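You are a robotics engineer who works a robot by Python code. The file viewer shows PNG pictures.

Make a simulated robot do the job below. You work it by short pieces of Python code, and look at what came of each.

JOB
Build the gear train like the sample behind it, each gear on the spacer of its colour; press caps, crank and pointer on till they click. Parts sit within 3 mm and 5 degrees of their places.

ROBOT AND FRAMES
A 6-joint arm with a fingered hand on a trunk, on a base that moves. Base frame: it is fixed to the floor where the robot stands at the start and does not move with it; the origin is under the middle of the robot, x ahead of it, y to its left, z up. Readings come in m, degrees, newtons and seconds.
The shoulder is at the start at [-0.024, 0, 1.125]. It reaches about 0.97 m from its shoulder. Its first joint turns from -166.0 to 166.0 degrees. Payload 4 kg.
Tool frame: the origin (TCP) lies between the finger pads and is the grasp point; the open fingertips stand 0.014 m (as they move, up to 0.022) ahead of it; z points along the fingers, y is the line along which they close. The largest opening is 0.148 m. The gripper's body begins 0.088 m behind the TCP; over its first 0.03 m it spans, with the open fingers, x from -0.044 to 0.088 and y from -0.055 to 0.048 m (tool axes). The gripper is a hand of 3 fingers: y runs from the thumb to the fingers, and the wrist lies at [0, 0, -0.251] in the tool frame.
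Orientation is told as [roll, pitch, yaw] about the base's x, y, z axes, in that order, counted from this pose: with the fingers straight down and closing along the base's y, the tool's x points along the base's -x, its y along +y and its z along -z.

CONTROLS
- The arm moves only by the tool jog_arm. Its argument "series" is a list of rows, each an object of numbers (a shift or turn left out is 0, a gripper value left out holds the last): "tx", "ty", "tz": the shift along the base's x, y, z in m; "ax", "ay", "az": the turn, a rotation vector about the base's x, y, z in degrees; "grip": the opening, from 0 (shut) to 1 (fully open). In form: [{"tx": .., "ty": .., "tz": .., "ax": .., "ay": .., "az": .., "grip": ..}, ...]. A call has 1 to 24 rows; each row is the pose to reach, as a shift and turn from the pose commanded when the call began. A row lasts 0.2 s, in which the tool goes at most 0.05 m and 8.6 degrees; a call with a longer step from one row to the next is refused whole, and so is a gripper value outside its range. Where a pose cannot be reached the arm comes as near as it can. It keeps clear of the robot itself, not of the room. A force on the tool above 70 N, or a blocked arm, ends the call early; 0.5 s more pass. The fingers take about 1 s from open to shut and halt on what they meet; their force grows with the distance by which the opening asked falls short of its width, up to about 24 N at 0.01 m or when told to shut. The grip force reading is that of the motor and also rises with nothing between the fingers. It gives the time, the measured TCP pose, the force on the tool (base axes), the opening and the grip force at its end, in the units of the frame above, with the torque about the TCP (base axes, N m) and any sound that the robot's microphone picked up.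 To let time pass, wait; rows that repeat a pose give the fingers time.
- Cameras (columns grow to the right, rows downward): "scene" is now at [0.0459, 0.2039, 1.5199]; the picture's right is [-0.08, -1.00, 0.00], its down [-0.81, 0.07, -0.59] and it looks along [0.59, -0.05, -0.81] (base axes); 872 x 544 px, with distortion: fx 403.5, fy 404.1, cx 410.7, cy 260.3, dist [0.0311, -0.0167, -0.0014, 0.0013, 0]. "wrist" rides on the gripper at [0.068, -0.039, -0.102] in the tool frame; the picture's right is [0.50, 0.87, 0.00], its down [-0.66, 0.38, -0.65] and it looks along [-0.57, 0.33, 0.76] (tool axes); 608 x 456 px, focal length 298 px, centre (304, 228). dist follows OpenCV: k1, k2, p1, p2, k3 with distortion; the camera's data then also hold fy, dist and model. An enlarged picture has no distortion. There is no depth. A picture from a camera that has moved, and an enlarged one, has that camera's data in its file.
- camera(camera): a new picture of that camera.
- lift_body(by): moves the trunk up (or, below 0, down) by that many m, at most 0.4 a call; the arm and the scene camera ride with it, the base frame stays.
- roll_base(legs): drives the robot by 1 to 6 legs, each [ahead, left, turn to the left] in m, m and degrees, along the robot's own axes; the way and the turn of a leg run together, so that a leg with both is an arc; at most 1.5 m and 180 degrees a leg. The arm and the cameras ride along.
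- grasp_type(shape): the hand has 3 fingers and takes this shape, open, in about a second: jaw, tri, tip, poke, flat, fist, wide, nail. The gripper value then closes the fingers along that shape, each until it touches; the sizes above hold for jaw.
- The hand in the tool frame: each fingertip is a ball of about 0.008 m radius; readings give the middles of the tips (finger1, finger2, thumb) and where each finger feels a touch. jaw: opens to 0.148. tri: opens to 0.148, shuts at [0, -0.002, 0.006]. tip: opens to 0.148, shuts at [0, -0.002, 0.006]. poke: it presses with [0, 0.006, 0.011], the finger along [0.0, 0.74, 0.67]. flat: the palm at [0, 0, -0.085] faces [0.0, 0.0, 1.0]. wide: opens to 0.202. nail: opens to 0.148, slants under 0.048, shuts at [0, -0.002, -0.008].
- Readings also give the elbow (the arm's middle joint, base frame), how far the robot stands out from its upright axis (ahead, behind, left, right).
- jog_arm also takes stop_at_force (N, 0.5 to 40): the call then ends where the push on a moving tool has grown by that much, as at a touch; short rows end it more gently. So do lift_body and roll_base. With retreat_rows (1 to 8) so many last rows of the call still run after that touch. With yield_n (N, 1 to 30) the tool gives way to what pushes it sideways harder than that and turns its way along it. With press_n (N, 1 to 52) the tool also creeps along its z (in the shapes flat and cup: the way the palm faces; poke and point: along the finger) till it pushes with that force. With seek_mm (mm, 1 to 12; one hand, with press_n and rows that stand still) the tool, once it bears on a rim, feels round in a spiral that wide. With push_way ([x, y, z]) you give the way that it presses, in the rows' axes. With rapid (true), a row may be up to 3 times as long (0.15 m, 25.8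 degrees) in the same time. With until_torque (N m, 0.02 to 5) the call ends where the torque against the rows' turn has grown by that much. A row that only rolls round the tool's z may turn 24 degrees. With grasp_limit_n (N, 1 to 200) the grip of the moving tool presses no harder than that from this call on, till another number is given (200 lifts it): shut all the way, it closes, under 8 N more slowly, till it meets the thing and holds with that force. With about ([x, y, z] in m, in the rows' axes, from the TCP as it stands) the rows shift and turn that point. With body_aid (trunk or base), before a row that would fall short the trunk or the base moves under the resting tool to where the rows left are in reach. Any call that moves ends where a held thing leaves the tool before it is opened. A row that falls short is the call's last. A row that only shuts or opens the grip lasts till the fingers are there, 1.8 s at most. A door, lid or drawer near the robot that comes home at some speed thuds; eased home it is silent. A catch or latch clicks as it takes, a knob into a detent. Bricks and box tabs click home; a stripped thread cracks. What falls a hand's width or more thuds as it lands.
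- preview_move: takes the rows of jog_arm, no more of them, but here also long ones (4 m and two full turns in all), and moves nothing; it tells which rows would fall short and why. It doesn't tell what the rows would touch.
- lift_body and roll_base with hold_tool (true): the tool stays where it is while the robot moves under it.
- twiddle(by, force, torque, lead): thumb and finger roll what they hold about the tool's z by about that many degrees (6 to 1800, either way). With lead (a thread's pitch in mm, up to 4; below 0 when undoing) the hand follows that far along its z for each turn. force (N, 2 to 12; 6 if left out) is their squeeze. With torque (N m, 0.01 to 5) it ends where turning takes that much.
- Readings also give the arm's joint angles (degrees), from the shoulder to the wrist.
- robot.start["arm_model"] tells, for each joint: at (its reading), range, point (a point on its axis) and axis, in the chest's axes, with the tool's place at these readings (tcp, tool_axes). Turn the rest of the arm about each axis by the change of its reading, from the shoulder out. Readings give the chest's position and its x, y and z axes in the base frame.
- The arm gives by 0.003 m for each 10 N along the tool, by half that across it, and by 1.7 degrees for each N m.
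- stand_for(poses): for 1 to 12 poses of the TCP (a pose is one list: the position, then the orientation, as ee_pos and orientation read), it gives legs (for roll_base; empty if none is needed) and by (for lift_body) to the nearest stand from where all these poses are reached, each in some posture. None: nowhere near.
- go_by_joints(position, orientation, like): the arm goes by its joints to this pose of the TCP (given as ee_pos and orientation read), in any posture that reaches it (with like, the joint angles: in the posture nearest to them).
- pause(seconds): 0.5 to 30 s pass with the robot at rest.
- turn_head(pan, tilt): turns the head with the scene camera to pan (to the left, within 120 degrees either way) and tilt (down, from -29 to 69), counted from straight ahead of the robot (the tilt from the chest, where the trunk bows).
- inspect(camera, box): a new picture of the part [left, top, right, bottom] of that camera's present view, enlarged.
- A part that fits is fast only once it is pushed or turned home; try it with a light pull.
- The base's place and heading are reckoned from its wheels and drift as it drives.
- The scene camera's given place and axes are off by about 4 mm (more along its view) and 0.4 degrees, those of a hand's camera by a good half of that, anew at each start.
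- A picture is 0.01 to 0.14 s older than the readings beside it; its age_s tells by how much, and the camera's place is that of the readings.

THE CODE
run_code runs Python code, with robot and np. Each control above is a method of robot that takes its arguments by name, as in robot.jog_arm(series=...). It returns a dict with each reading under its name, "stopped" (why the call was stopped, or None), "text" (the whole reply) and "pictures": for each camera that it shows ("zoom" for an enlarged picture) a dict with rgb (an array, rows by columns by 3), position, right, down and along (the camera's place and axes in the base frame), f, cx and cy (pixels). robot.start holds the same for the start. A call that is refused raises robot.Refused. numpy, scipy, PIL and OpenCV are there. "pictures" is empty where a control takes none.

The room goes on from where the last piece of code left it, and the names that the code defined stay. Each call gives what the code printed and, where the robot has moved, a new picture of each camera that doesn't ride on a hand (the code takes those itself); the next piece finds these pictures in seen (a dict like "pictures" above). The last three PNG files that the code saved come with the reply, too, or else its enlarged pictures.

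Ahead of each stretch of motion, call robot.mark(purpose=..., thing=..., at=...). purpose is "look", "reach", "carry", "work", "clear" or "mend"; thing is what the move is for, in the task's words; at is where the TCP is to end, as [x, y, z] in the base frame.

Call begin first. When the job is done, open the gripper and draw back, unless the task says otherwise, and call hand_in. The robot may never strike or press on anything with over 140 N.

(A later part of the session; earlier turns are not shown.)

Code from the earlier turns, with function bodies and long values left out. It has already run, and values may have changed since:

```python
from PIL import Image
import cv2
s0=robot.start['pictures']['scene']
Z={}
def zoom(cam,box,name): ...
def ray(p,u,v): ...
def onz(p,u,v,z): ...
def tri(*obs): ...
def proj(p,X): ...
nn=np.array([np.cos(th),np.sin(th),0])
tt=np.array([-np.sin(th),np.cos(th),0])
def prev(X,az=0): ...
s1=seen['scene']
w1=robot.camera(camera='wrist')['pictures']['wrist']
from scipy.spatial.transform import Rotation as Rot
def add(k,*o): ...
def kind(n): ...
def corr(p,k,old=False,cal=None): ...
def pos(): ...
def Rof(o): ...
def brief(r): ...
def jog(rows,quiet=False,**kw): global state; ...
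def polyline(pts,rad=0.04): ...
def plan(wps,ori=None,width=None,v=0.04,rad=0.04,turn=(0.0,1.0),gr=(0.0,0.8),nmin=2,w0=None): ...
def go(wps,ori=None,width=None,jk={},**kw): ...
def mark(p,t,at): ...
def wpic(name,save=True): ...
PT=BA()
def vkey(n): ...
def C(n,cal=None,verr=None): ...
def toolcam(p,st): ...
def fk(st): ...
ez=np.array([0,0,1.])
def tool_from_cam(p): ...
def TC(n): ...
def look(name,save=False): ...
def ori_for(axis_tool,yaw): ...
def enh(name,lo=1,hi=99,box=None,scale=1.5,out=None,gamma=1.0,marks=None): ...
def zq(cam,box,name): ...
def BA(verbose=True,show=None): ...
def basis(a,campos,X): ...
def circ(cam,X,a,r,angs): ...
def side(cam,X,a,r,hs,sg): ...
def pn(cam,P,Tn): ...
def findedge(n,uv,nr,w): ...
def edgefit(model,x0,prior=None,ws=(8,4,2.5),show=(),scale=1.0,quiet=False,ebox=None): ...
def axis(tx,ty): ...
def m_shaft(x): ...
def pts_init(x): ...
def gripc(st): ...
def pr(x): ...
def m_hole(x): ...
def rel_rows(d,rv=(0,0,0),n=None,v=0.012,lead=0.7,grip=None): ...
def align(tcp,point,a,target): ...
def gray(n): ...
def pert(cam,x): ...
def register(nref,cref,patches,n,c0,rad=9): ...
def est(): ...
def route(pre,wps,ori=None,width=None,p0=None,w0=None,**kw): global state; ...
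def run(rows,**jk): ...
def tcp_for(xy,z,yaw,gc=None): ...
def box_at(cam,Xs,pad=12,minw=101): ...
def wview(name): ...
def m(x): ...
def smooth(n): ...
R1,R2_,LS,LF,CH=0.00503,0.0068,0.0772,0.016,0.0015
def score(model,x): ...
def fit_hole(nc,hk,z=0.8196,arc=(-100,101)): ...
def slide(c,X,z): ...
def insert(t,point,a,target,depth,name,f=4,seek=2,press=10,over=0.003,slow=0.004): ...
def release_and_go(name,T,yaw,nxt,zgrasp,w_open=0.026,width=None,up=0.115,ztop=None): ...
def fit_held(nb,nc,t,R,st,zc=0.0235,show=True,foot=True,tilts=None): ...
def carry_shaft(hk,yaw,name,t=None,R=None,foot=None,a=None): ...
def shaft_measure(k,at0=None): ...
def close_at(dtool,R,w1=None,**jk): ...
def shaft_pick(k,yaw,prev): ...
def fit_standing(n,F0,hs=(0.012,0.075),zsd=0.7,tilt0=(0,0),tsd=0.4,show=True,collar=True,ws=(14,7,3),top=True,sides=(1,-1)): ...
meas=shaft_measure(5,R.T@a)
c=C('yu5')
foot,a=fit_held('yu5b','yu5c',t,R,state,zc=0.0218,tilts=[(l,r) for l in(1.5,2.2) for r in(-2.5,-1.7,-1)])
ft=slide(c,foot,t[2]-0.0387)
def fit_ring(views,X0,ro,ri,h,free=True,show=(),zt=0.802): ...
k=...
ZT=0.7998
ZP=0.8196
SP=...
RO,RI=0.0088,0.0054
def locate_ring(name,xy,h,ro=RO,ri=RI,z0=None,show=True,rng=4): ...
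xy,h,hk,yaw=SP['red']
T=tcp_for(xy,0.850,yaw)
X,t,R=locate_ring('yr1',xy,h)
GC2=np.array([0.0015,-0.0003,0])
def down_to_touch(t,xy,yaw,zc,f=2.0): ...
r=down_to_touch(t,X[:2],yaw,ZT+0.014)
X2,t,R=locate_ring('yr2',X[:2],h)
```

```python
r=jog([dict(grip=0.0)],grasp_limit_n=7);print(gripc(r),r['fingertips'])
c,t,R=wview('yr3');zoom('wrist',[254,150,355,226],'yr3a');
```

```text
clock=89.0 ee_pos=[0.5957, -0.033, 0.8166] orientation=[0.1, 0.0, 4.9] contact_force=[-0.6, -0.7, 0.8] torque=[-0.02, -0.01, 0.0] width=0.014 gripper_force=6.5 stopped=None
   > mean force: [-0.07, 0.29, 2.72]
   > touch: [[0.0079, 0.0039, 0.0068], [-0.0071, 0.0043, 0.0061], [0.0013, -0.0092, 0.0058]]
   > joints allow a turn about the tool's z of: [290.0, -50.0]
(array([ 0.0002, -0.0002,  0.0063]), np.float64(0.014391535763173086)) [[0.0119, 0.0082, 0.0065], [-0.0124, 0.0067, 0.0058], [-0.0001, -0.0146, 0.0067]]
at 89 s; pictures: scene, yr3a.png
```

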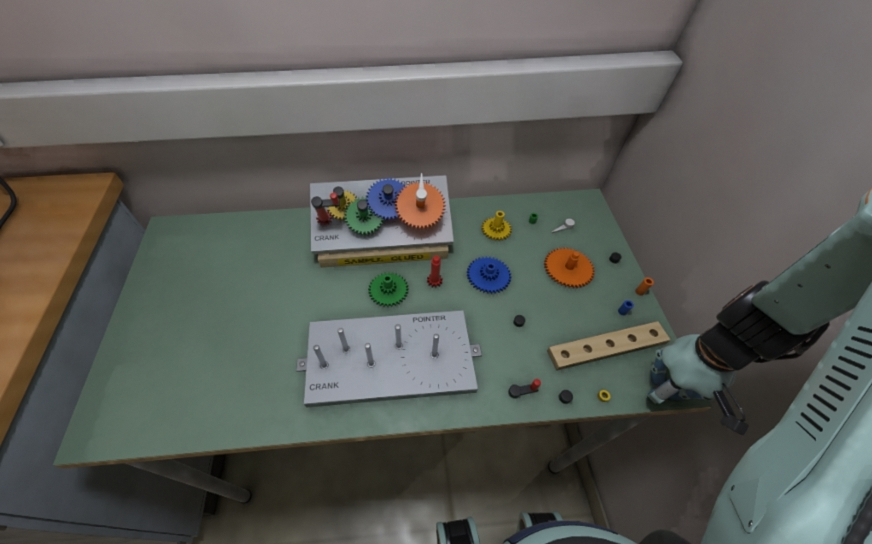

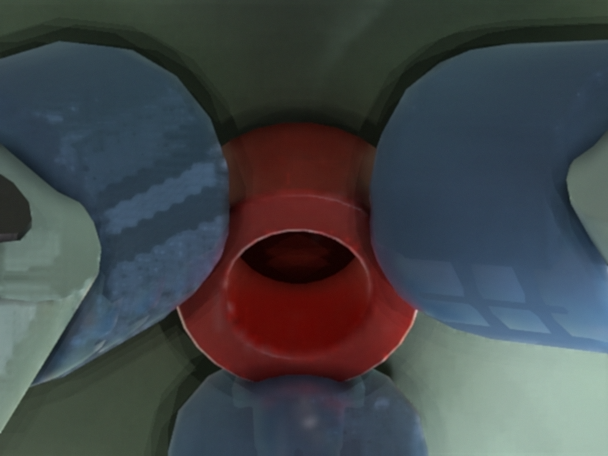

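```python
ZS=ZP+LS   # shaft tops
def carry_over(name,hk,yaw,below,gap=0.028,gc=None,ori=None,zend=None,lift=0.05,frac=0.35,zmin=None):
    p=est();T=tcp_for(PT[hk][:2],ZS+gap+below,yaw,GC2 if gc is None else gc)
    mark('carry',name,[T[0],T[1],zend or ZP+below])
    mid=p+(T-p)*frac;mid[2]=max(T[2]+0.003,zmin or 0)
    rows=route([dict(tz=0.003),dict(tz=0.009),dict(tz=0.018)],[p+[0,0,lift],mid,T],yaw if ori is None else ori,rad=0.04,v=0.045,p0=p,turn=(0.08,0.9))
    return run(rows)
def fit_held_ring(n,t,R,h,below,ro=RO,ri=RI,show=True,tsd=1.5):
    cam=C(n)
    def m(x):
        X=x[:3]/1000;a=axis(x[3],x[4])
        out=[(n,cam,*circ(cam,X,a,ro,np.r_[112:165:7,196:249:7])),(n,cam,*circ(cam,X-a*h,a,ro,np.r_[-35:36:7]))]
        if ri: out+=[(n,cam,*circ(cam,X,a,ri,np.r_[0:360:12]))]
        return out
    X0=t+R@(GC2+[0,0,below-h]);x0=np.r_[X0*1000,0,0]
    x=max([x0+[dx,dy,dz,0,0] for dx in np.arange(-2.4,2.5,0.4) for dy in np.arange(-2.4,2.5,0.4) for dz in(-1,0,1)],key=lambda x:score(m,x))
    x=edgefit(m,x,prior=lambda x:np.r_[(x[:3]-x0[:3])/[1,1,0.5],x[3:]/tsd],ws=(6,4,2.5),show=[n] if show else [])
    X=x[:3]/1000;a=axis(x[3],x[4]);print('in tool',R.T@(X-t));return X-a*h,a
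def fit_top(n,hk,show=True,zsd=0.4,r=R1,ch=CH,z=None,sides=(0.045,0.072),rng=3):
    cam=C(n);z=ZS if z is None else z
    def m(x):
        X=x[:3]/1000
        out=[(n,cam,*circ(cam,X-[0,0,ch],ez,r,np.r_[100:261:8]))]
        if sides: out+=[(n,cam,*side(cam,X,ez,r,np.linspace(*sides,14)-LS,s)) for s in(1,-1)]
        return out
    x0=np.r_[PT[hk][:2],z]*1000
    x=max([x0+[dx,dy,0] for dx in np.arange(-rng,rng+.1,0.3) for dy in np.arange(-rng,rng+.1,0.3)],key=lambda x:score(m,x))
    x=edgefit(m,x,prior=lambda x:[(x[2]-x0[2])/zsd],ws=(5,3),quiet=False);return x/1000,np.vstack([proj(cam,q[2]) for q in m(x)])
below=0.0162
carry_over('red spacer to the crank shaft','h1',yaw,below)
c,t,R=wview('yr4');Image.fromarray(Z['yr4']['rgb']).save('yr4.png')
zq('wrist',[244,125,365,216],'yr4a')
B,a=fit_held_ring('yr4a',t,R,h,below);S,uv=fit_top('yr4a','h1');enh('yr4a',scale=1,out='top',marks=[(uv,(255,0,255))]);print(B,S,PT['h1'])
```

```text
clock=93.4 ee_pos=[0.3237, 0.499, 0.9398] orientation=[0.0, -0.1, 4.9] contact_force=[0.0, -0.3, 0.5] torque=[0.0, 0.01, -0.01] width=0.0151 gripper_force=7.1 stopped=None
   > touch: [[0.0082, 0.0032, 0.0053], [-0.0066, 0.0034, 0.0043], [0.0016, -0.0087, 0.0051]]
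   > joints allow a turn about the tool's z of: [180.0, -160.0]
fit [322.87 498.35 934.49  -2.68  -3.19] sd [0.11 0.08 0.19 0.32 0.41] med res 0.48 inl 0.81
in tool [ 0.0017 -0.0015  0.0055]
fit [323.08 497.99 896.21] sd [0.24 0.16 0.5 ] med res 0.19 inl 0.9
[0.3233 0.4989 0.9245] [0.3231 0.498  0.8962] [0.3239 0.4983 0.8196]
at 93 s; pictures: scene, yr4.png, yr4a_e.png, top.png
```

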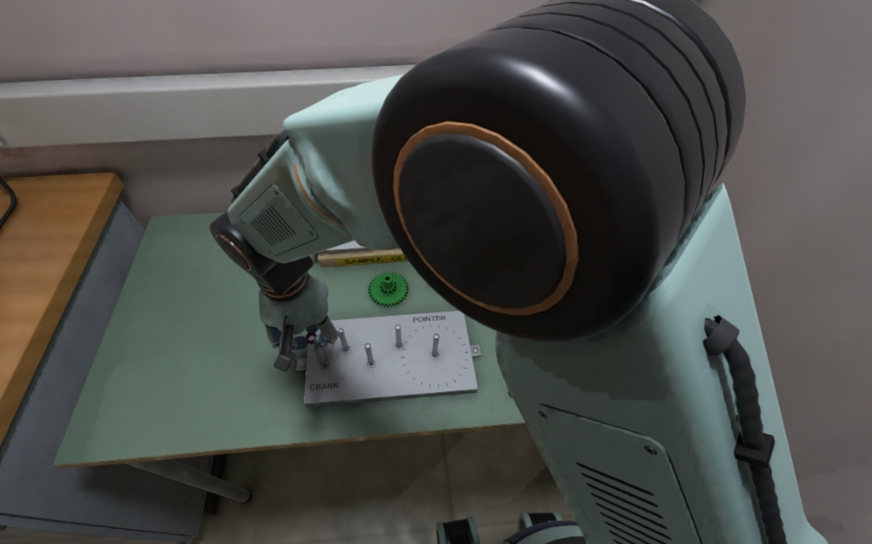

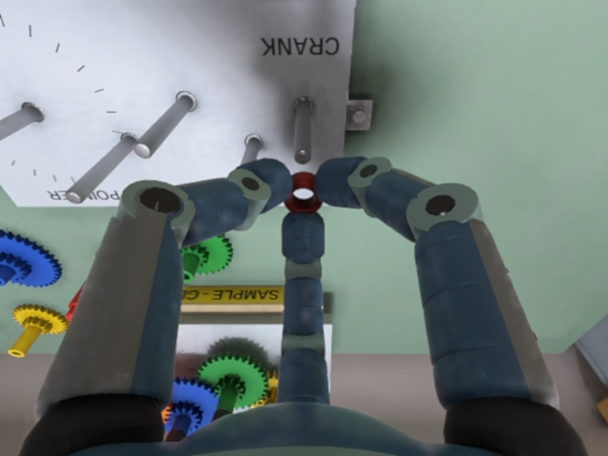

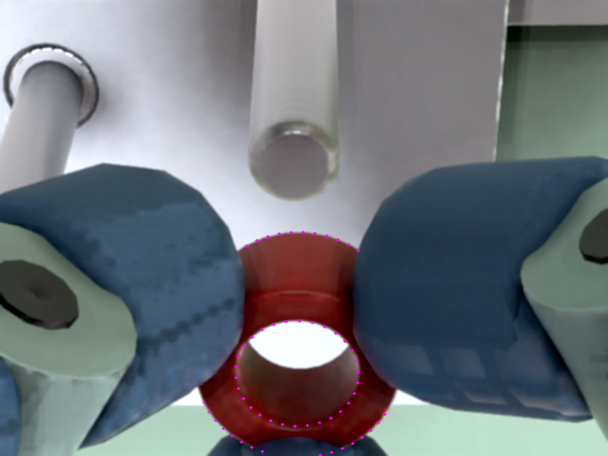

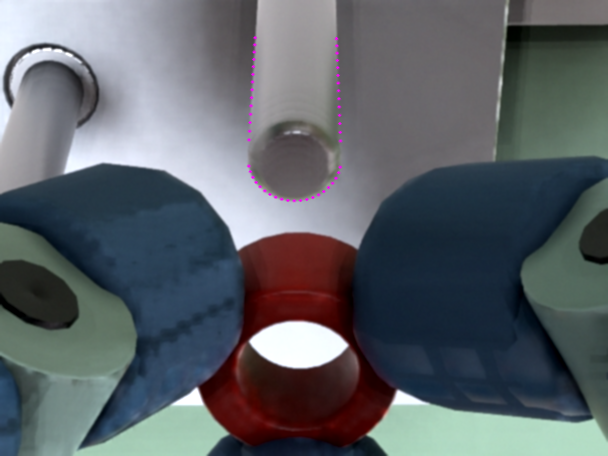

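```python
def thread(name,t,B,S,zend,f=4,rv=(0,0,0),over=0.003,mk=True):
    """bring the held part's bottom centre B over the shaft top S and slide down until B is at zend"""
    d=S-B;tot=B[2]-zend;gap=B[2]-S[2];rv=np.array(rv,float)
    d=d-(Rot.from_rotvec(np.radians(rv)).apply(B-t)-(B-t))
    if mk: mark('carry',name,[t[0]+d[0],t[1]+d[1],t[2]-tot])
    zs=[gap*0.25,gap*0.6,gap-0.003];z=zs[-1]
    for s in (0.003,0.003,0.004): 
        z+=s
        if z<tot-0.004: zs.append(z)
    n=int(np.ceil((tot-0.003-zs[-1])/0.012));zs+=list(np.linspace(zs[-1],tot-0.003,n+1)[1:])+[tot,tot+over]
    rows=[{k:round(float(x),5) for k,x in dict(tx=d[0]*a,ty=d[1]*a,tz=-z,ax=rv[0]*a,ay=rv[1]*a,az=rv[2]*a).items()} for z,a in zip(zs,[0.6]+[1]*30)]
    r=jog(rows,stop_at_force=f);left=est()[2]-(t[2]-tot);print('left to go',round(left,4));return left
Bm=B+a*h/2;Bm[2]=B[2]
left=thread('red spacer down the crank shaft',t,Bm,S,ZP)
wpic('yr5');zoom('wrist',[244,140,365,231],'yr5a');
```

```text
clock=98.9 ee_pos=[0.3249, 0.4964, 0.8354] orientation=[0.1, -0.1, 4.9] contact_force=[0.1, 0.1, 0.4] torque=[0.01, -0.03, 0.02] width=0.0148 gripper_force=6.1 stopped=stopped in row 14: the force on the tool changed by as much as was asked; the commanded pose now lies on the row's line, as far along as the tool got
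   > touch: [[0.0083, 0.0042, 0.0079], [-0.0073, 0.0046, 0.004], [0.0015, -0.0087, 0.0053]]
   > joints allow a turn about the tool's z of: [180.0, -160.0]
   > stopped in row 14: the force on the tool changed by as much as was asked; the commanded pose now lies on the row's line, as far along as the tool got
left to go -0.0006
at 99 s; pictures: scene, yr5.png, yr5a.png
```

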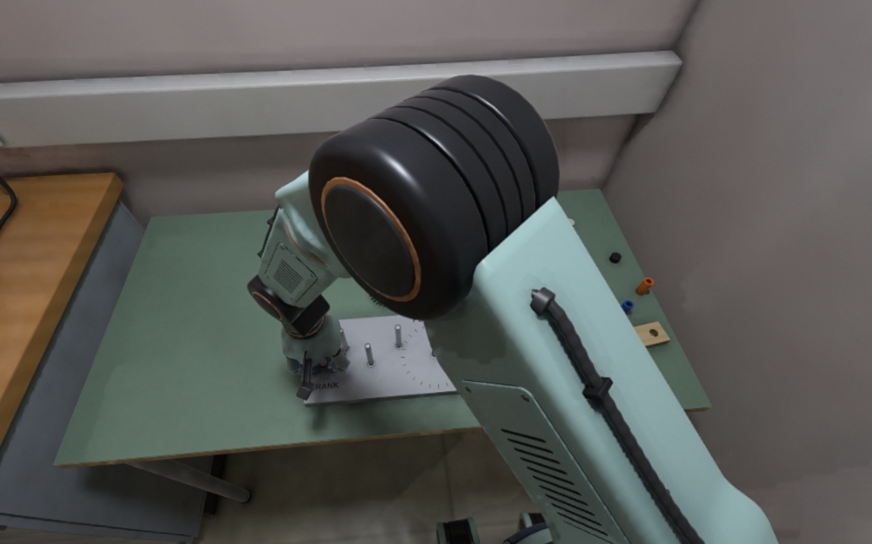

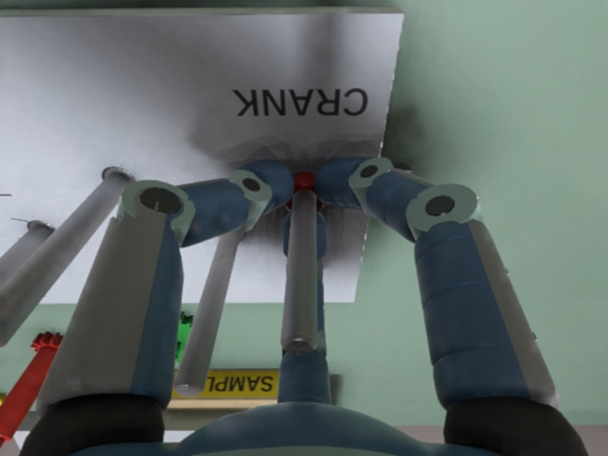

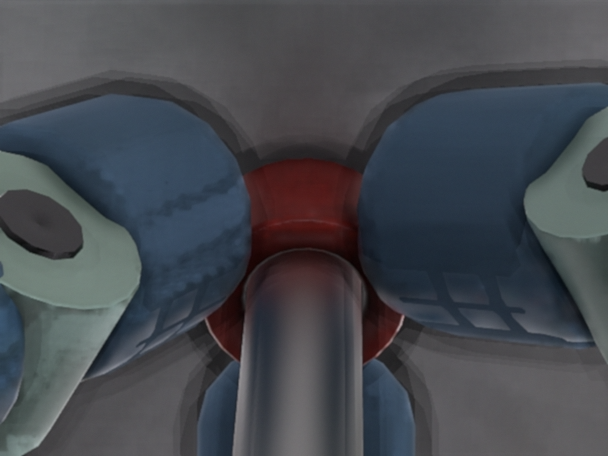

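```python
def down_to_touch(t,xy,yaw,zc,f=2.0,gc=None):
    d=tcp_for(xy,zc,yaw,GC2 if gc is None else gc)-t;h=-d[2]
    zs=[h*0.25,h*0.55,h-0.004,h-0.002,h,h+0.002,h+0.004];fr=[0.6]+[1]*6
    return jog([dict(tx=round(d[0]*k,5),ty=round(d[1]*k,5),tz=round(-z,5)) for z,k in zip(zs,fr)],stop_at_force=f)
def spacer_pick(col,prev,zg=None,yaw=None,ztop=0.93,zh=None):
    xy,h,hk,y0=SP[col];yaw=y0 if yaw is None else yaw
    T=tcp_for(xy,zh or ZT+h+0.040,yaw,GC2)
    release_and_go(prev,T,yaw,col+' spacer',zg or ZT+0.016,w_open=0.030,up=0.13,ztop=ztop)
    X,t,R=locate_ring('y'+col+'1',xy,h,show=False);assert np.linalg.norm(X[:2]-xy)<0.004
    if zg is None: down_to_touch(t,X[:2],yaw,ZT+0.0158)
    else: jog(rel_rows(tcp_for(X[:2],zg,yaw,GC2)-t,v=0.016,lead=0.5))
    X2,t,R=locate_ring('y'+col+'2',X[:2],h);off=R.T@(X2-t)-GC2;print('offset',off);assert np.linalg.norm(off[:2])<0.003
    r=close_at(off[:2] if zg else [0,0],R,grasp_limit_n=7);assert 0.012<gripc(r)[1]<0.018 and r['gripper_force']>4
    return est()[2]-ZT
def spacer_measure(col,below):
    xy,h,hk,yaw=SP[col];n='y'+col+'4'
    c,t,R=wview(n);Image.fromarray(Z[n]['rgb']).save(n+'.png')
    zq('wrist',box_at(c,[np.r_[PT[hk][:2],ZS-0.03],t+[0,0,-below],t+[0,0,h-below]],pad=22),n+'a')
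    B,a=fit_held_ring(n+'a',t,R,h,below);S,uv=fit_top(n+'a',hk);enh(n+'a',scale=1,out='top',marks=[(uv,(255,0,255))]);print('B',B,'S',S,PT[hk])
    return t,B,a,S
below=spacer_pick('yellow','red spacer');print(below)
carry_over('yellow spacer to the second shaft','h2',-45,below)
t,B,a,S=spacer_measure('yellow',below)
```

```text
clock=100.0 ee_pos=[0.3264, 0.4974, 0.8346] orientation=[0.1, -0.1, 4.9] contact_force=[-0.2, 0.2, 0.9] torque=[0.01, 0.03, -0.02] width=0.0324 gripper_force=0.1 stopped=None
   > mean force: [-0.09, 0.47, 0.73]
   > touch: [[0.0208, 0.0104, 0.0157], -, -]
   > joints allow a turn about the tool's z of: [180.0, -160.0]
clock=104.4 ee_pos=[0.5344, 0.0487, 0.8498] orientation=[-0.2, 0.1, -44.8] contact_force=[-0.8, 1.1, -0.4] torque=[-0.03, -0.05, -0.02] width=0.0315 gripper_force=0.1 stopped=None
   > joints allow a turn about the tool's z of: [230.0, -120.0]
fit [531.05  50.7  812.76] sd [0.1  0.03 0.19] med res 0.51 inl 0.85
seen [531.0544  50.7006 812.7592] map [532.3  49.1 809.8] tool [0.5342 0.0484 0.8492]
clock=107.0 ee_pos=[0.5313, 0.0497, 0.8145] orientation=[-0.1, 0.1, -44.8] contact_force=[-0.7, 0.5, 0.8] torque=[0.0, 0.02, 0.03] width=0.0318 gripper_force=0.0 stopped=stopped in row 7: the force on the tool changed by as much as was asked; the commanded pose now lies on the row's line, as far along as the tool got
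   > touch: [-, [-0.0181, 0.013, 0.0156], -]
   > joints allow a turn about the tool's z of: [250.0, -100.0]
   > stopped in row 7: the force on the tool changed by as much as was asked; the commanded pose now lies on the row's line, as far along as the tool got
fit [530.76  50.96 811.9 ] sd [0.09 0.03 0.14] med res 0.7 inl 0.86
seen [530.7574  50.965  811.9037] map [531.0544  50.7006 809.8   ] tool [0.5319 0.05   0.8143]
offset [0.     0.0002 0.0024]
clock=108.5 ee_pos=[0.5313, 0.0497, 0.8143] orientation=[-0.2, 0.1, -44.8] contact_force=[-1.0, 0.4, -0.2] torque=[-0.01, 0.02, 0.0] width=0.0168 gripper_force=7.4 stopped=None
   > mean force: [0.23, 0.02, 0.81]
   > touch: [[0.007, 0.003, 0.0049], [-0.0079, 0.003, 0.005], [-0.0004, -0.0094, 0.0052]]
   > joints allow a turn about the tool's z of: [250.0, -100.0]
(array([-0.0003, -0.0008,  0.0048]), np.float64(0.014124383568485784))
0.014394177428366461
clock=112.4 ee_pos=[0.3681, 0.4808, 0.9399] orientation=[-0.2, 0.0, -44.8] contact_force=[0.2, -0.6, -0.3] torque=[-0.03, 0.01, -0.01] width=0.0158 gripper_force=7.5 stopped=None
   > touch: [[0.0071, 0.0029, 0.0053], [-0.0087, 0.003, 0.0045], [0.0, -0.0091, 0.0043]]
   > joints allow a turn about the tool's z of: [140.0, -200.0]
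fit [365.58 480.56 937.02   0.24   0.49] sd [0.16 0.05 0.25 0.32 0.54] med res 0.45 inl 0.87
in tool [ 0.0018 -0.0023  0.0026]
fit [368.05 483.15 896.03] sd [0.31 0.08 0.56] med res 0.21 inl 0.92
B [0.3655 0.4805 0.927 ] S [0.368  0.4831 0.896 ] [0.369  0.4823 0.8196]
at 112 s; pictures: scene, yyellow4.png, yyellow4a_e.png, top.png
```

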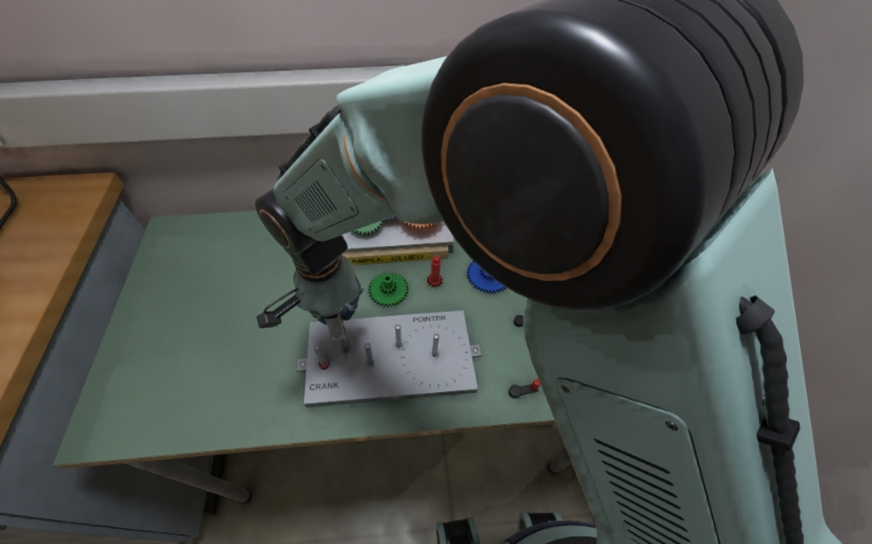

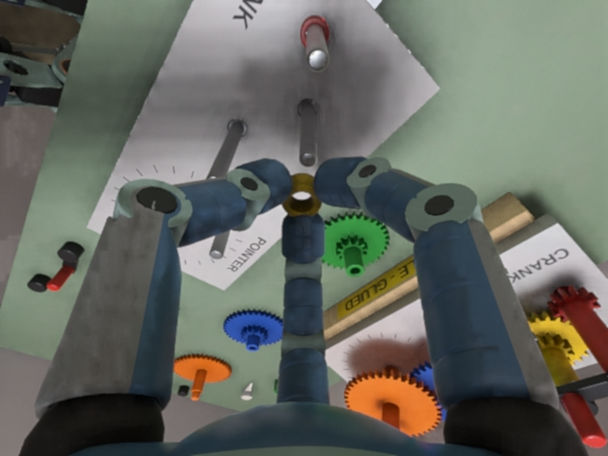

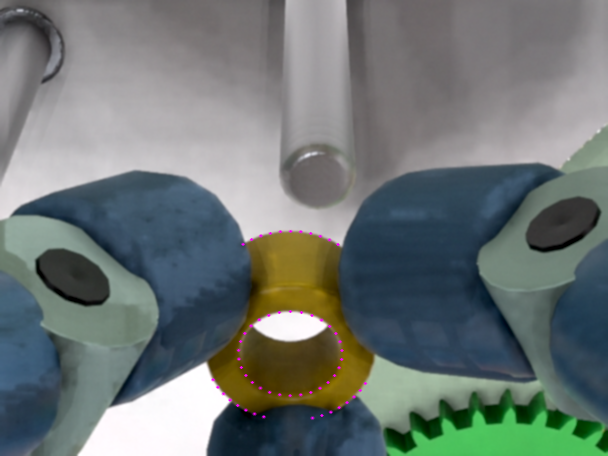

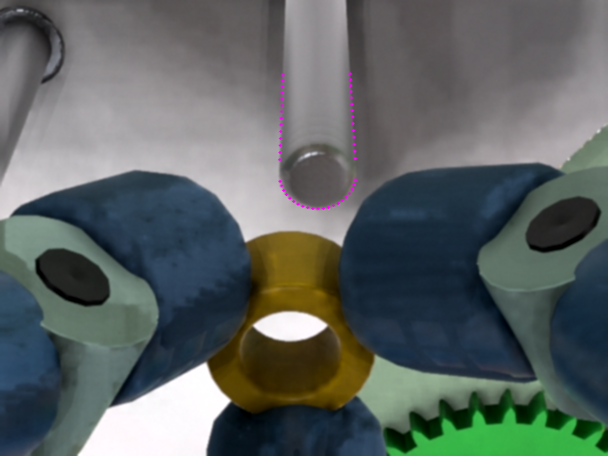

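```python
c=C('yyellow4');B2=slide(c,B,B[2]-0.001);S2=slide(c,S,(S[2]+ZS)/2);print(B2,S2)
left=thread('yellow spacer down the second shaft',t,B2,S2,ZP)
wpic('yy5');zoom('wrist',[244,140,365,231],'yy5a');
# wall rail behind the far parts
for a_,b_ in (((398,1),(680,57)),((398,49),(660,110))):
    X,e=tri((corr(s0,'scene',True),*a_),(corr(s1,'scene'),*b_));print(X,e,'n',X@nn,'t',X@tt)
```

```text
[0.3662 0.4803 0.926 ] [0.3678 0.4832 0.8964]
clock=117.8 ee_pos=[0.3707, 0.4842, 0.8347] orientation=[-0.1, 0.1, -44.8] contact_force=[-0.8, 0.8, 0.6] torque=[0.01, 0.01, -0.04] width=0.0161 gripper_force=6.9 stopped=stopped in row 14: the force on the tool changed by as much as was asked; the commanded pose now lies on the row's line, as far along as the tool got
   > touch: [[0.0067, 0.0033, 0.0062], [-0.0075, 0.0029, 0.0056], [-0.0002, -0.0101, 0.0048]]
   > joints allow a turn about the tool's z of: [130.0, -200.0]
   > stopped in row 14: the force on the tool changed by as much as was asked; the commanded pose now lies on the row's line, as far along as the tool got
left to go 0.001
[1.3136 0.1573 1.0179] [0.0061429448414615515, 0.0061429448414615445] n 1.1679208819949856 t -0.6215049776401815
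[1.1708 0.1572 0.96  ] [0.003708706631805695, 0.0037087066318055796] n 1.0506518408413204 t -0.5399970814696837
at 118 s; pictures: scene, yy5.png, yy5a.png
```

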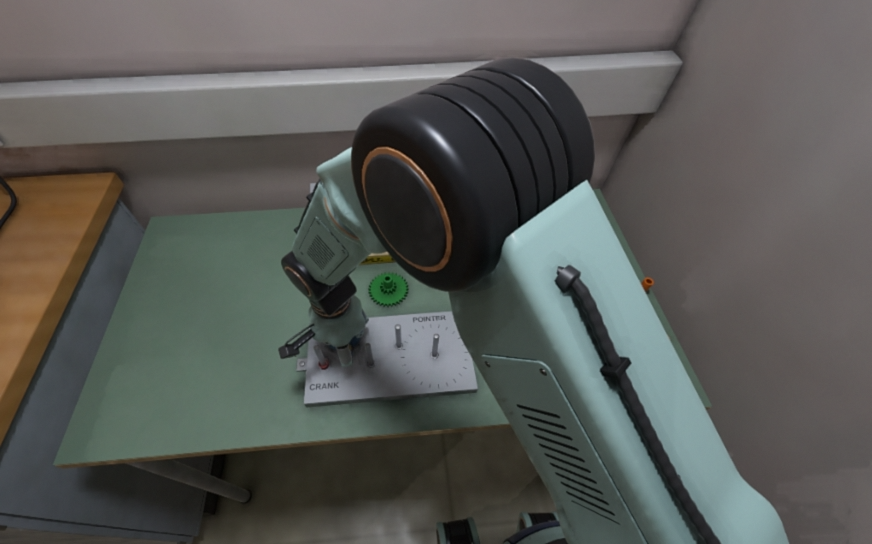

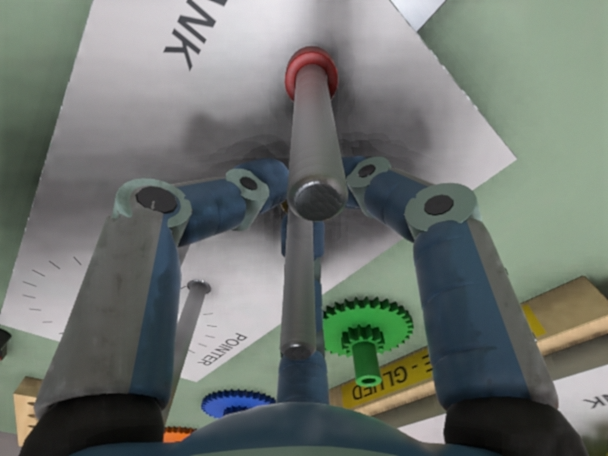

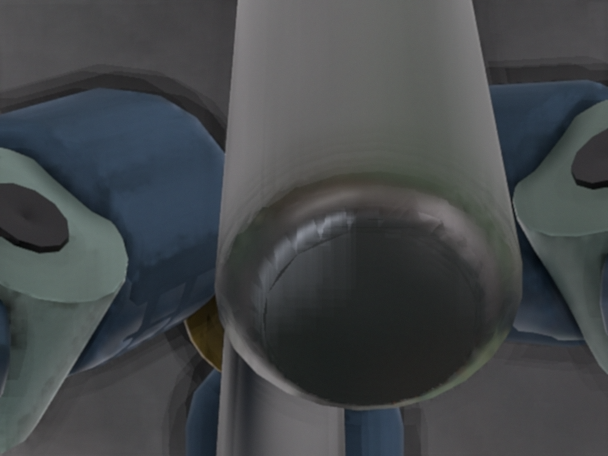

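```python
def railpt(p,u,v):
    o,d=ray(p,u,v);return np.array([o@nn,o[2]]),np.array([d@nn,d[2]])
(o1,d1),(o2,d2)=railpt(corr(s1,'scene'),400,124),railpt(corr(w1,'wrist'),200,393)
k=np.linalg.solve(np.stack([d1,-d2],1),o2-o1);print('rail lower edge n,z',o1+d1*k[0]);assert (o1+d1*k[0])[0]>0.97
below=spacer_pick('green','yellow spacer',zg=ZT+0.013+0.006,ztop=0.955);print(below)
carry_over('green spacer to the third shaft','h3',3,below,lift=0.10,frac=0.2)
t,B,a,S=spacer_measure('green',below)
```

```text
rail lower edge n,z [0.8884 1.0765]
Traceback (most recent call last):
  File "code63", line 4, in <module>
    k=np.linalg.solve(np.stack([d1,-d2],1),o2-o1);print('rail lower edge n,z',o1+d1*k[0]);assert (o1+d1*k[0])[0]>0.97
                                                                                                 ^^^^^^^^^^^^^^^^^^^^
AssertionError
at 118 s; pictures: none, as the robot has not moved
```

```python
Z['w1']=w1
def crop(p,box,name,s=3,g=0.7):
    im=p['rgb'][box[1]:box[3],box[0]:box[2]];im=((im/255.)**g*255).astype(np.uint8);Image.fromarray(cv2.resize(im,None,fx=s,fy=s,interpolation=cv2.INTER_CUBIC)).save(name+'.png')
crop(w1,(130,280,480,456),'c1');crop(Z['y10'],(150,310,480,456),'c2');crop(s1,(480,20,760,220),'c3')
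```

```text
at 118 s; pictures: c1.png, c2.png, c3.png
```

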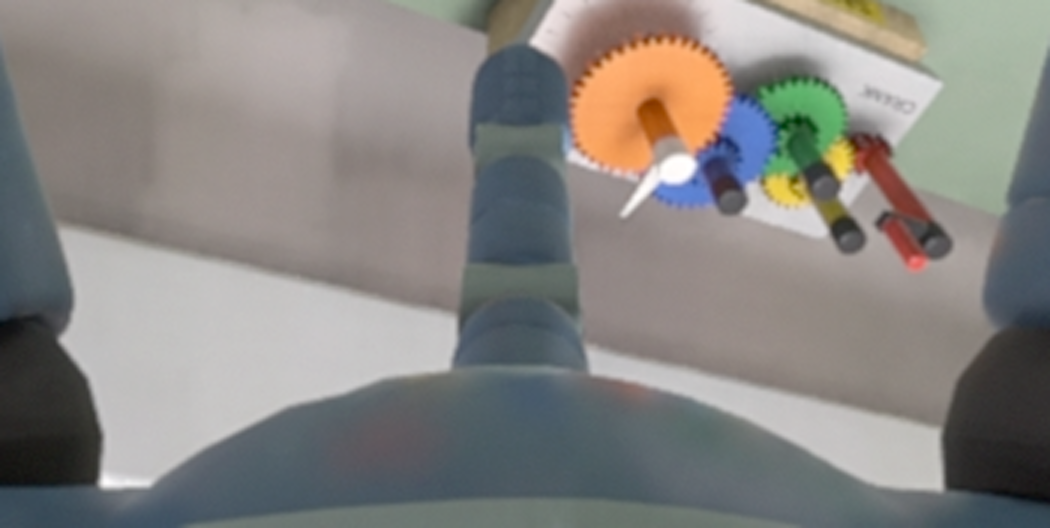

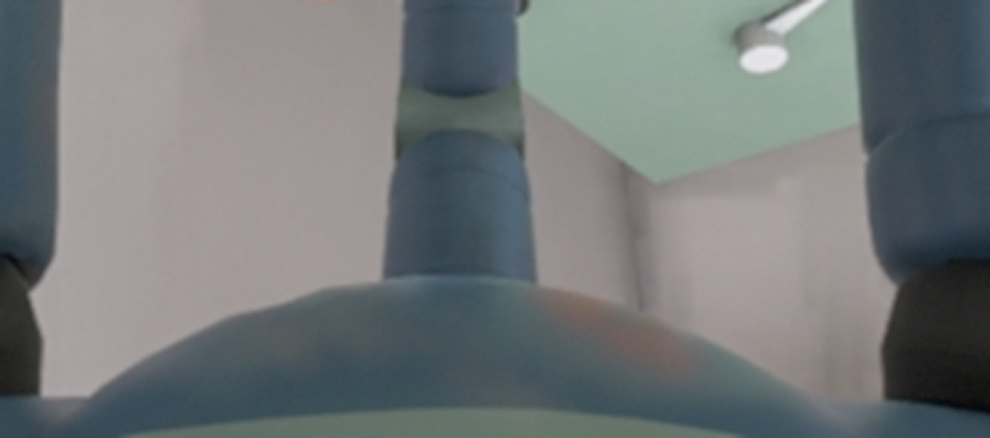

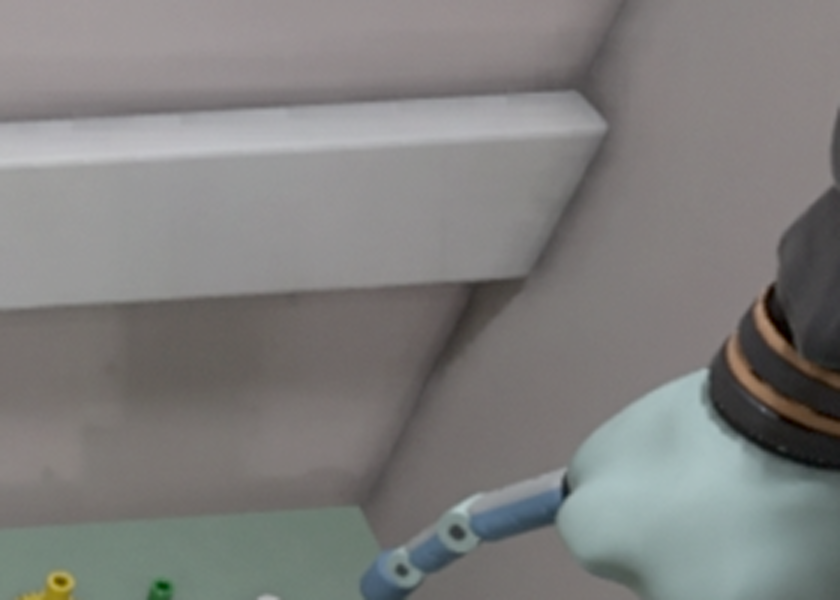

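```python
(o1,d1),(o2,d2)=railpt(corr(s1,'scene'),580,117),railpt(corr(w1,'wrist'),230,372.7)
k=np.linalg.solve(np.stack([d1,-d2],1),o2-o1);E=o1+d1*k[0];print('rail lower edge n,z',E)
X=onz(corr(s1,'scene'),656,112,E[1]);print('rail end at side wall t',X@tt,'n',X@nn)
assert E[0]>0.97
below=spacer_pick('green','yellow spacer',zg=ZT+0.013+0.006,ztop=0.955);print(below)
carry_over('green spacer to the third shaft','h3',3,below,lift=0.10,frac=0.2)
t,B,a,S=spacer_measure('green',below)
```

```text
rail lower edge n,z [0.9832 1.0028]
rail end at side wall t -0.4855517825251715 n 0.9853314772916828
clock=119.1 ee_pos=[0.3708, 0.4842, 0.8351] orientation=[-0.1, 0.1, -44.8] contact_force=[0.6, 0.0, 0.0] torque=[-0.03, -0.01, -0.02] width=0.0311 gripper_force=0.0 stopped=None
   > mean force: [-0.2, -0.04, 1.27]
   > joints allow a turn about the tool's z of: [130.0, -200.0]
clock=123.8 ee_pos=[0.8634, 0.3022, 0.8598] orientation=[0.3, 0.0, 3.0] contact_force=[-0.3, 0.2, -0.7] torque=[0.0, -0.03, 0.04] width=0.0302 gripper_force=0.0 stopped=None
   > joints allow a turn about the tool's z of: [240.0, -100.0]
fit [859.87 301.54 822.97] sd [0.08 0.06 0.2 ] med res 0.58 inl 0.9
seen [859.8693 301.5353 822.9727] map [861.2 301.6 819.8] tool [0.8637 0.3024 0.8591]
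clock=125.1 ee_pos=[0.8587, 0.3014, 0.8202] orientation=[0.3, -0.1, 3.0] contact_force=[-1.2, 0.1, 0.6] torque=[0.01, -0.01, 0.01] width=0.0302 gripper_force=0.1 stopped=None
   > joints allow a turn about the tool's z of: [240.0, -100.0]
fit [859.67 301.16 822.05] sd [0.07 0.05 0.11] med res 0.49 inl 0.89
seen [859.6746 301.1593 822.049 ] map [859.8693 301.5353 819.8   ] tool [0.8602 0.3017 0.8194]
offset [-0.001  -0.0002 -0.0027]
clock=126.6 ee_pos=[0.8612, 0.3001, 0.8204] orientation=[0.3, -0.1, 3.0] contact_force=[0.7, -0.5, -0.3] torque=[0.0, 0.03, -0.01] width=0.0154 gripper_force=7.8 stopped=None
   > touch: [[0.0056, 0.0051, 0.0047], [-0.0075, 0.0037, 0.005], [-0.001, -0.0091, 0.0054]]
   > joints allow a turn about the tool's z of: [240.0, -100.0]
(array([-0.0003, -0.001 ,  0.0051]), np.float64(0.013987612121125587))
0.019695434575371595
clock=130.8 ee_pos=[0.3711, 0.4272, 0.9449] orientation=[-0.1, -0.1, 3.0] contact_force=[1.2, 0.6, 0.2] torque=[-0.02, 0.0, -0.02] width=0.0153 gripper_force=6.7 stopped=None
   > touch: [[0.0059, 0.0048, 0.0055], [-0.0078, 0.0043, 0.0059], [-0.0023, -0.0091, 0.0048]]
   > joints allow a turn about the tool's z of: [180.0, -150.0]
fit [370.22 426.65 947.26   0.9    1.77] sd [0.13 0.09 0.19 0.26 0.29] med res 0.4 inl 0.9
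in tool [ 0.0013 -0.0012 -0.0033]
fit [368.77 426.96 896.46] sd [0.28 0.19 0.62] med res 0.28 inl 0.9
B [0.3699 0.426  0.9273] S [0.3688 0.427  0.8965] [0.3694 0.427  0.8196]
at 131 s; pictures: scene, ygreen4.png, ygreen4a_e.png, top.png
```

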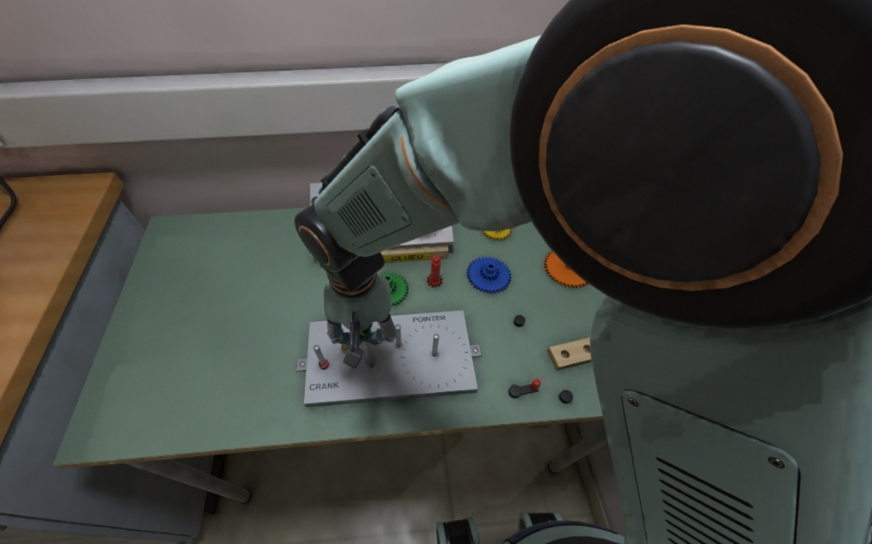

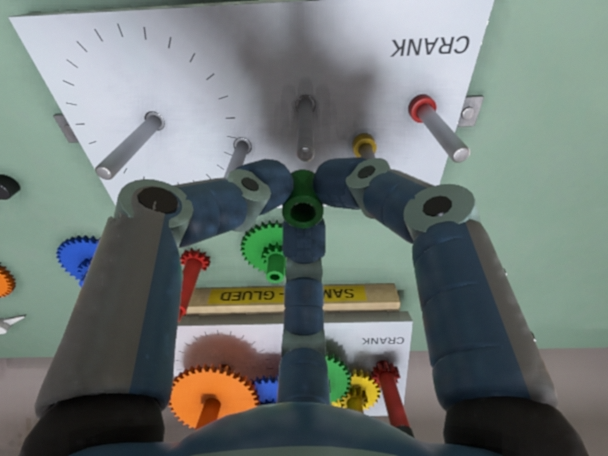

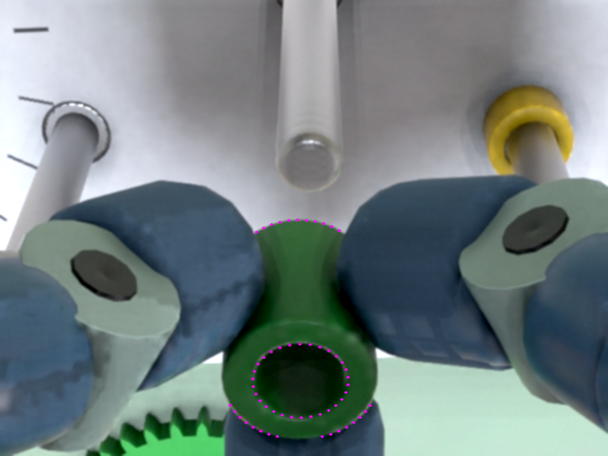

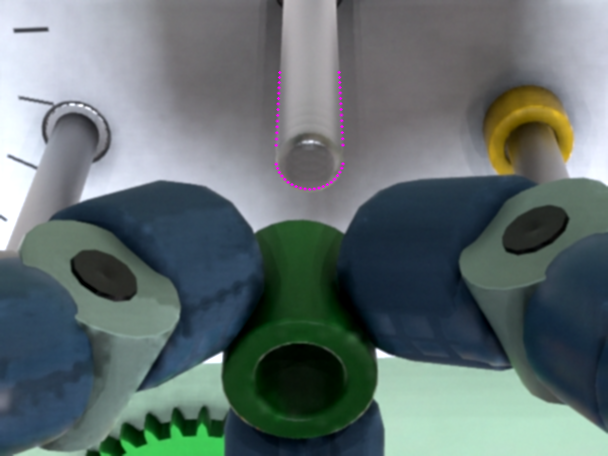

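```python
RO,RI=0.009,0.0055
fit_held_ring.__defaults__=(RO,RI,True,1.5);locate_ring.__defaults__=(RO,RI,None,True,4)
GC2=np.array([0.0004,-0.0006,0])
t,R=tool_from_cam(C('ygreen4'))
B,a=fit_held_ring('ygreen4a',t,R,0.020,below);print(B,t[2]-B[2],below)
def rv_up(a,k=1.0):
    v=np.cross(a,ez);return np.degrees(v)*k
left=thread('green spacer down the third shaft',t,B,S,ZP,rv=rv_up(a,0.7))
wpic('yg5')
```

```text
fit [371.26 427.3  945.69   1.26   2.09] sd [0.13 0.09 0.19 0.27 0.3 ] med res 0.32 inl 0.9
in tool [ 0.0002 -0.0006 -0.0018]
[0.3708 0.4266 0.9257] 0.018228885258812944 0.019695434575371595
clock=136.3 ee_pos=[0.3701, 0.4274, 0.8375] orientation=[1.5, -0.8, 2.8] contact_force=[-0.7, -1.3, 1.7] torque=[0.02, -0.01, 0.0] width=0.0146 gripper_force=6.5 stopped=stopped in row 14: the force on the tool changed by as much as was asked; the commanded pose now lies on the row's line, as far along as the tool got
   > touch: [[0.0058, 0.0049, 0.0058], [-0.0082, 0.0049, 0.006], [-0.0027, -0.0095, 0.0048]]
   > joints allow a turn about the tool's z of: [180.0, -160.0]
   > stopped in row 14: the force on the tool changed by as much as was asked; the commanded pose now lies on the row's line, as far along as the tool got
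left to go -0.0003
at 136 s; pictures: scene, ygreen4a_e.png, yg5.png
```

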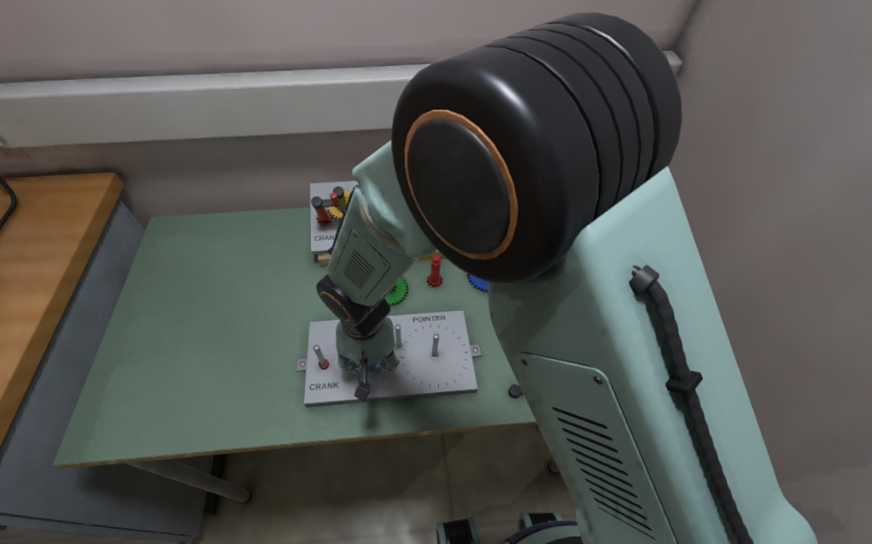

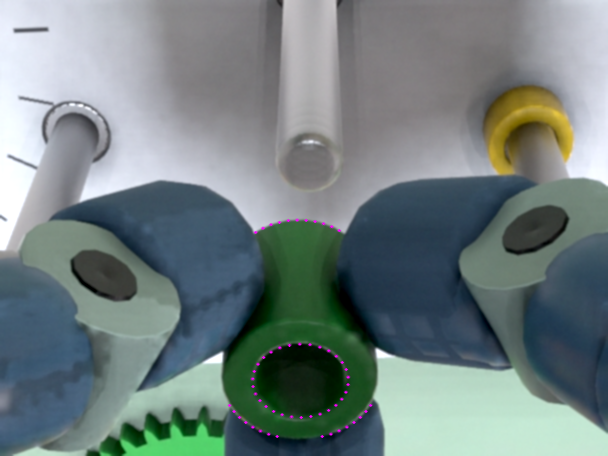

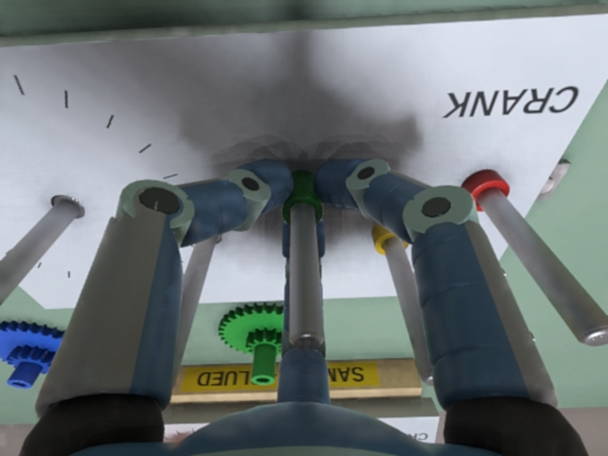

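```python
below=spacer_pick('blue','green spacer',zg=ZT+0.020+0.006,yaw=-5,ztop=0.955)-0.001;print(below)
carry_over('blue spacer to the fourth shaft','h4',-40,below,lift=0.07,frac=0.3)
t,B,a,S=spacer_measure('blue',below)
```

```text
clock=137.3 ee_pos=[0.37, 0.4275, 0.8374] orientation=[1.5, -0.8, 2.8] contact_force=[0.2, -0.6, 0.7] torque=[-0.01, 0.02, 0.02] width=0.0308 gripper_force=0.0 stopped=None
   > mean force: [0.05, -0.39, 1.53]
   > joints allow a turn about the tool's z of: [180.0, -160.0]
clock=141.8 ee_pos=[0.7203, 0.0603, 0.8694] orientation=[-0.3, 0.0, -5.0] contact_force=[0.0, -1.0, 0.0] torque=[-0.01, 0.01, 0.02] width=0.0306 gripper_force=0.0 stopped=None
   > joints allow a turn about the tool's z of: [250.0, -90.0]
fit [722.3   61.49 829.87] sd [0.09 0.04 0.2 ] med res 0.63 inl 0.7
seen [722.2969  61.4867 829.8713] map [721.6  61.1 829.8] tool [0.7206 0.0616 0.869 ]
clock=142.8 ee_pos=[0.7225, 0.0609, 0.8265] orientation=[-0.3, -0.1, -5.0] contact_force=[-0.4, 0.8, -1.0] torque=[-0.01, 0.01, 0.01] width=0.0306 gripper_force=0.0 stopped=None
   > joints allow a turn about the tool's z of: [250.0, -80.0]
fit [722.75  61.2  829.39] sd [0.11 0.04 0.15] med res 0.61 inl 0.83
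seen [722.7469  61.2033 829.3923] map [722.2969  61.4867 829.8   ] tool [0.723  0.0613 0.8267]
offset [-0.0001  0.0005 -0.0027]
clock=144.0 ee_pos=[0.7225, 0.061, 0.827] orientation=[-0.3, -0.1, -5.0] contact_force=[0.3, 0.3, -0.2] torque=[0.0, -0.01, 0.01] width=0.014 gripper_force=6.9 stopped=None
   > mean force: [-0.06, -0.07, 0.01]
   > touch: [[0.0079, 0.0043, 0.006], [-0.0073, 0.0044, 0.006], [-0.0012, -0.0092, 0.0065]]
   > joints allow a turn about the tool's z of: [250.0, -80.0]
(array([-0.0002, -0.0008,  0.0054]), np.float64(0.014265537255419531))
0.02637874034080323
clock=147.8 ee_pos=[0.4245, 0.4021, 0.9514] orientation=[0.0, 0.0, -40.1] contact_force=[0.2, -0.9, 0.4] torque=[0.01, -0.04, 0.02] width=0.0126 gripper_force=6.9 stopped=None
   > touch: [[0.0067, 0.0036, 0.0061], [-0.008, 0.0035, 0.0057], [-0.001, -0.0093, 0.0065]]
   > joints allow a turn about the tool's z of: [150.0, -190.0]
fit [423.54 401.95 953.38   1.1   -0.71] sd [0.17 0.05 0.2  0.17 0.22] med res 0.34 inl 0.9
in tool [ 0.0005 -0.0015 -0.0032]
fit [423.31 403.13 896.57] sd [0.26 0.05 0.49] med res 0.14 inl 0.98
B [0.423  0.4023 0.9234] S [0.4233 0.4031 0.8966] [0.4243 0.4019 0.8196]
at 148 s; pictures: scene, yblue4.png, yblue4a_e.png, top.png
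```

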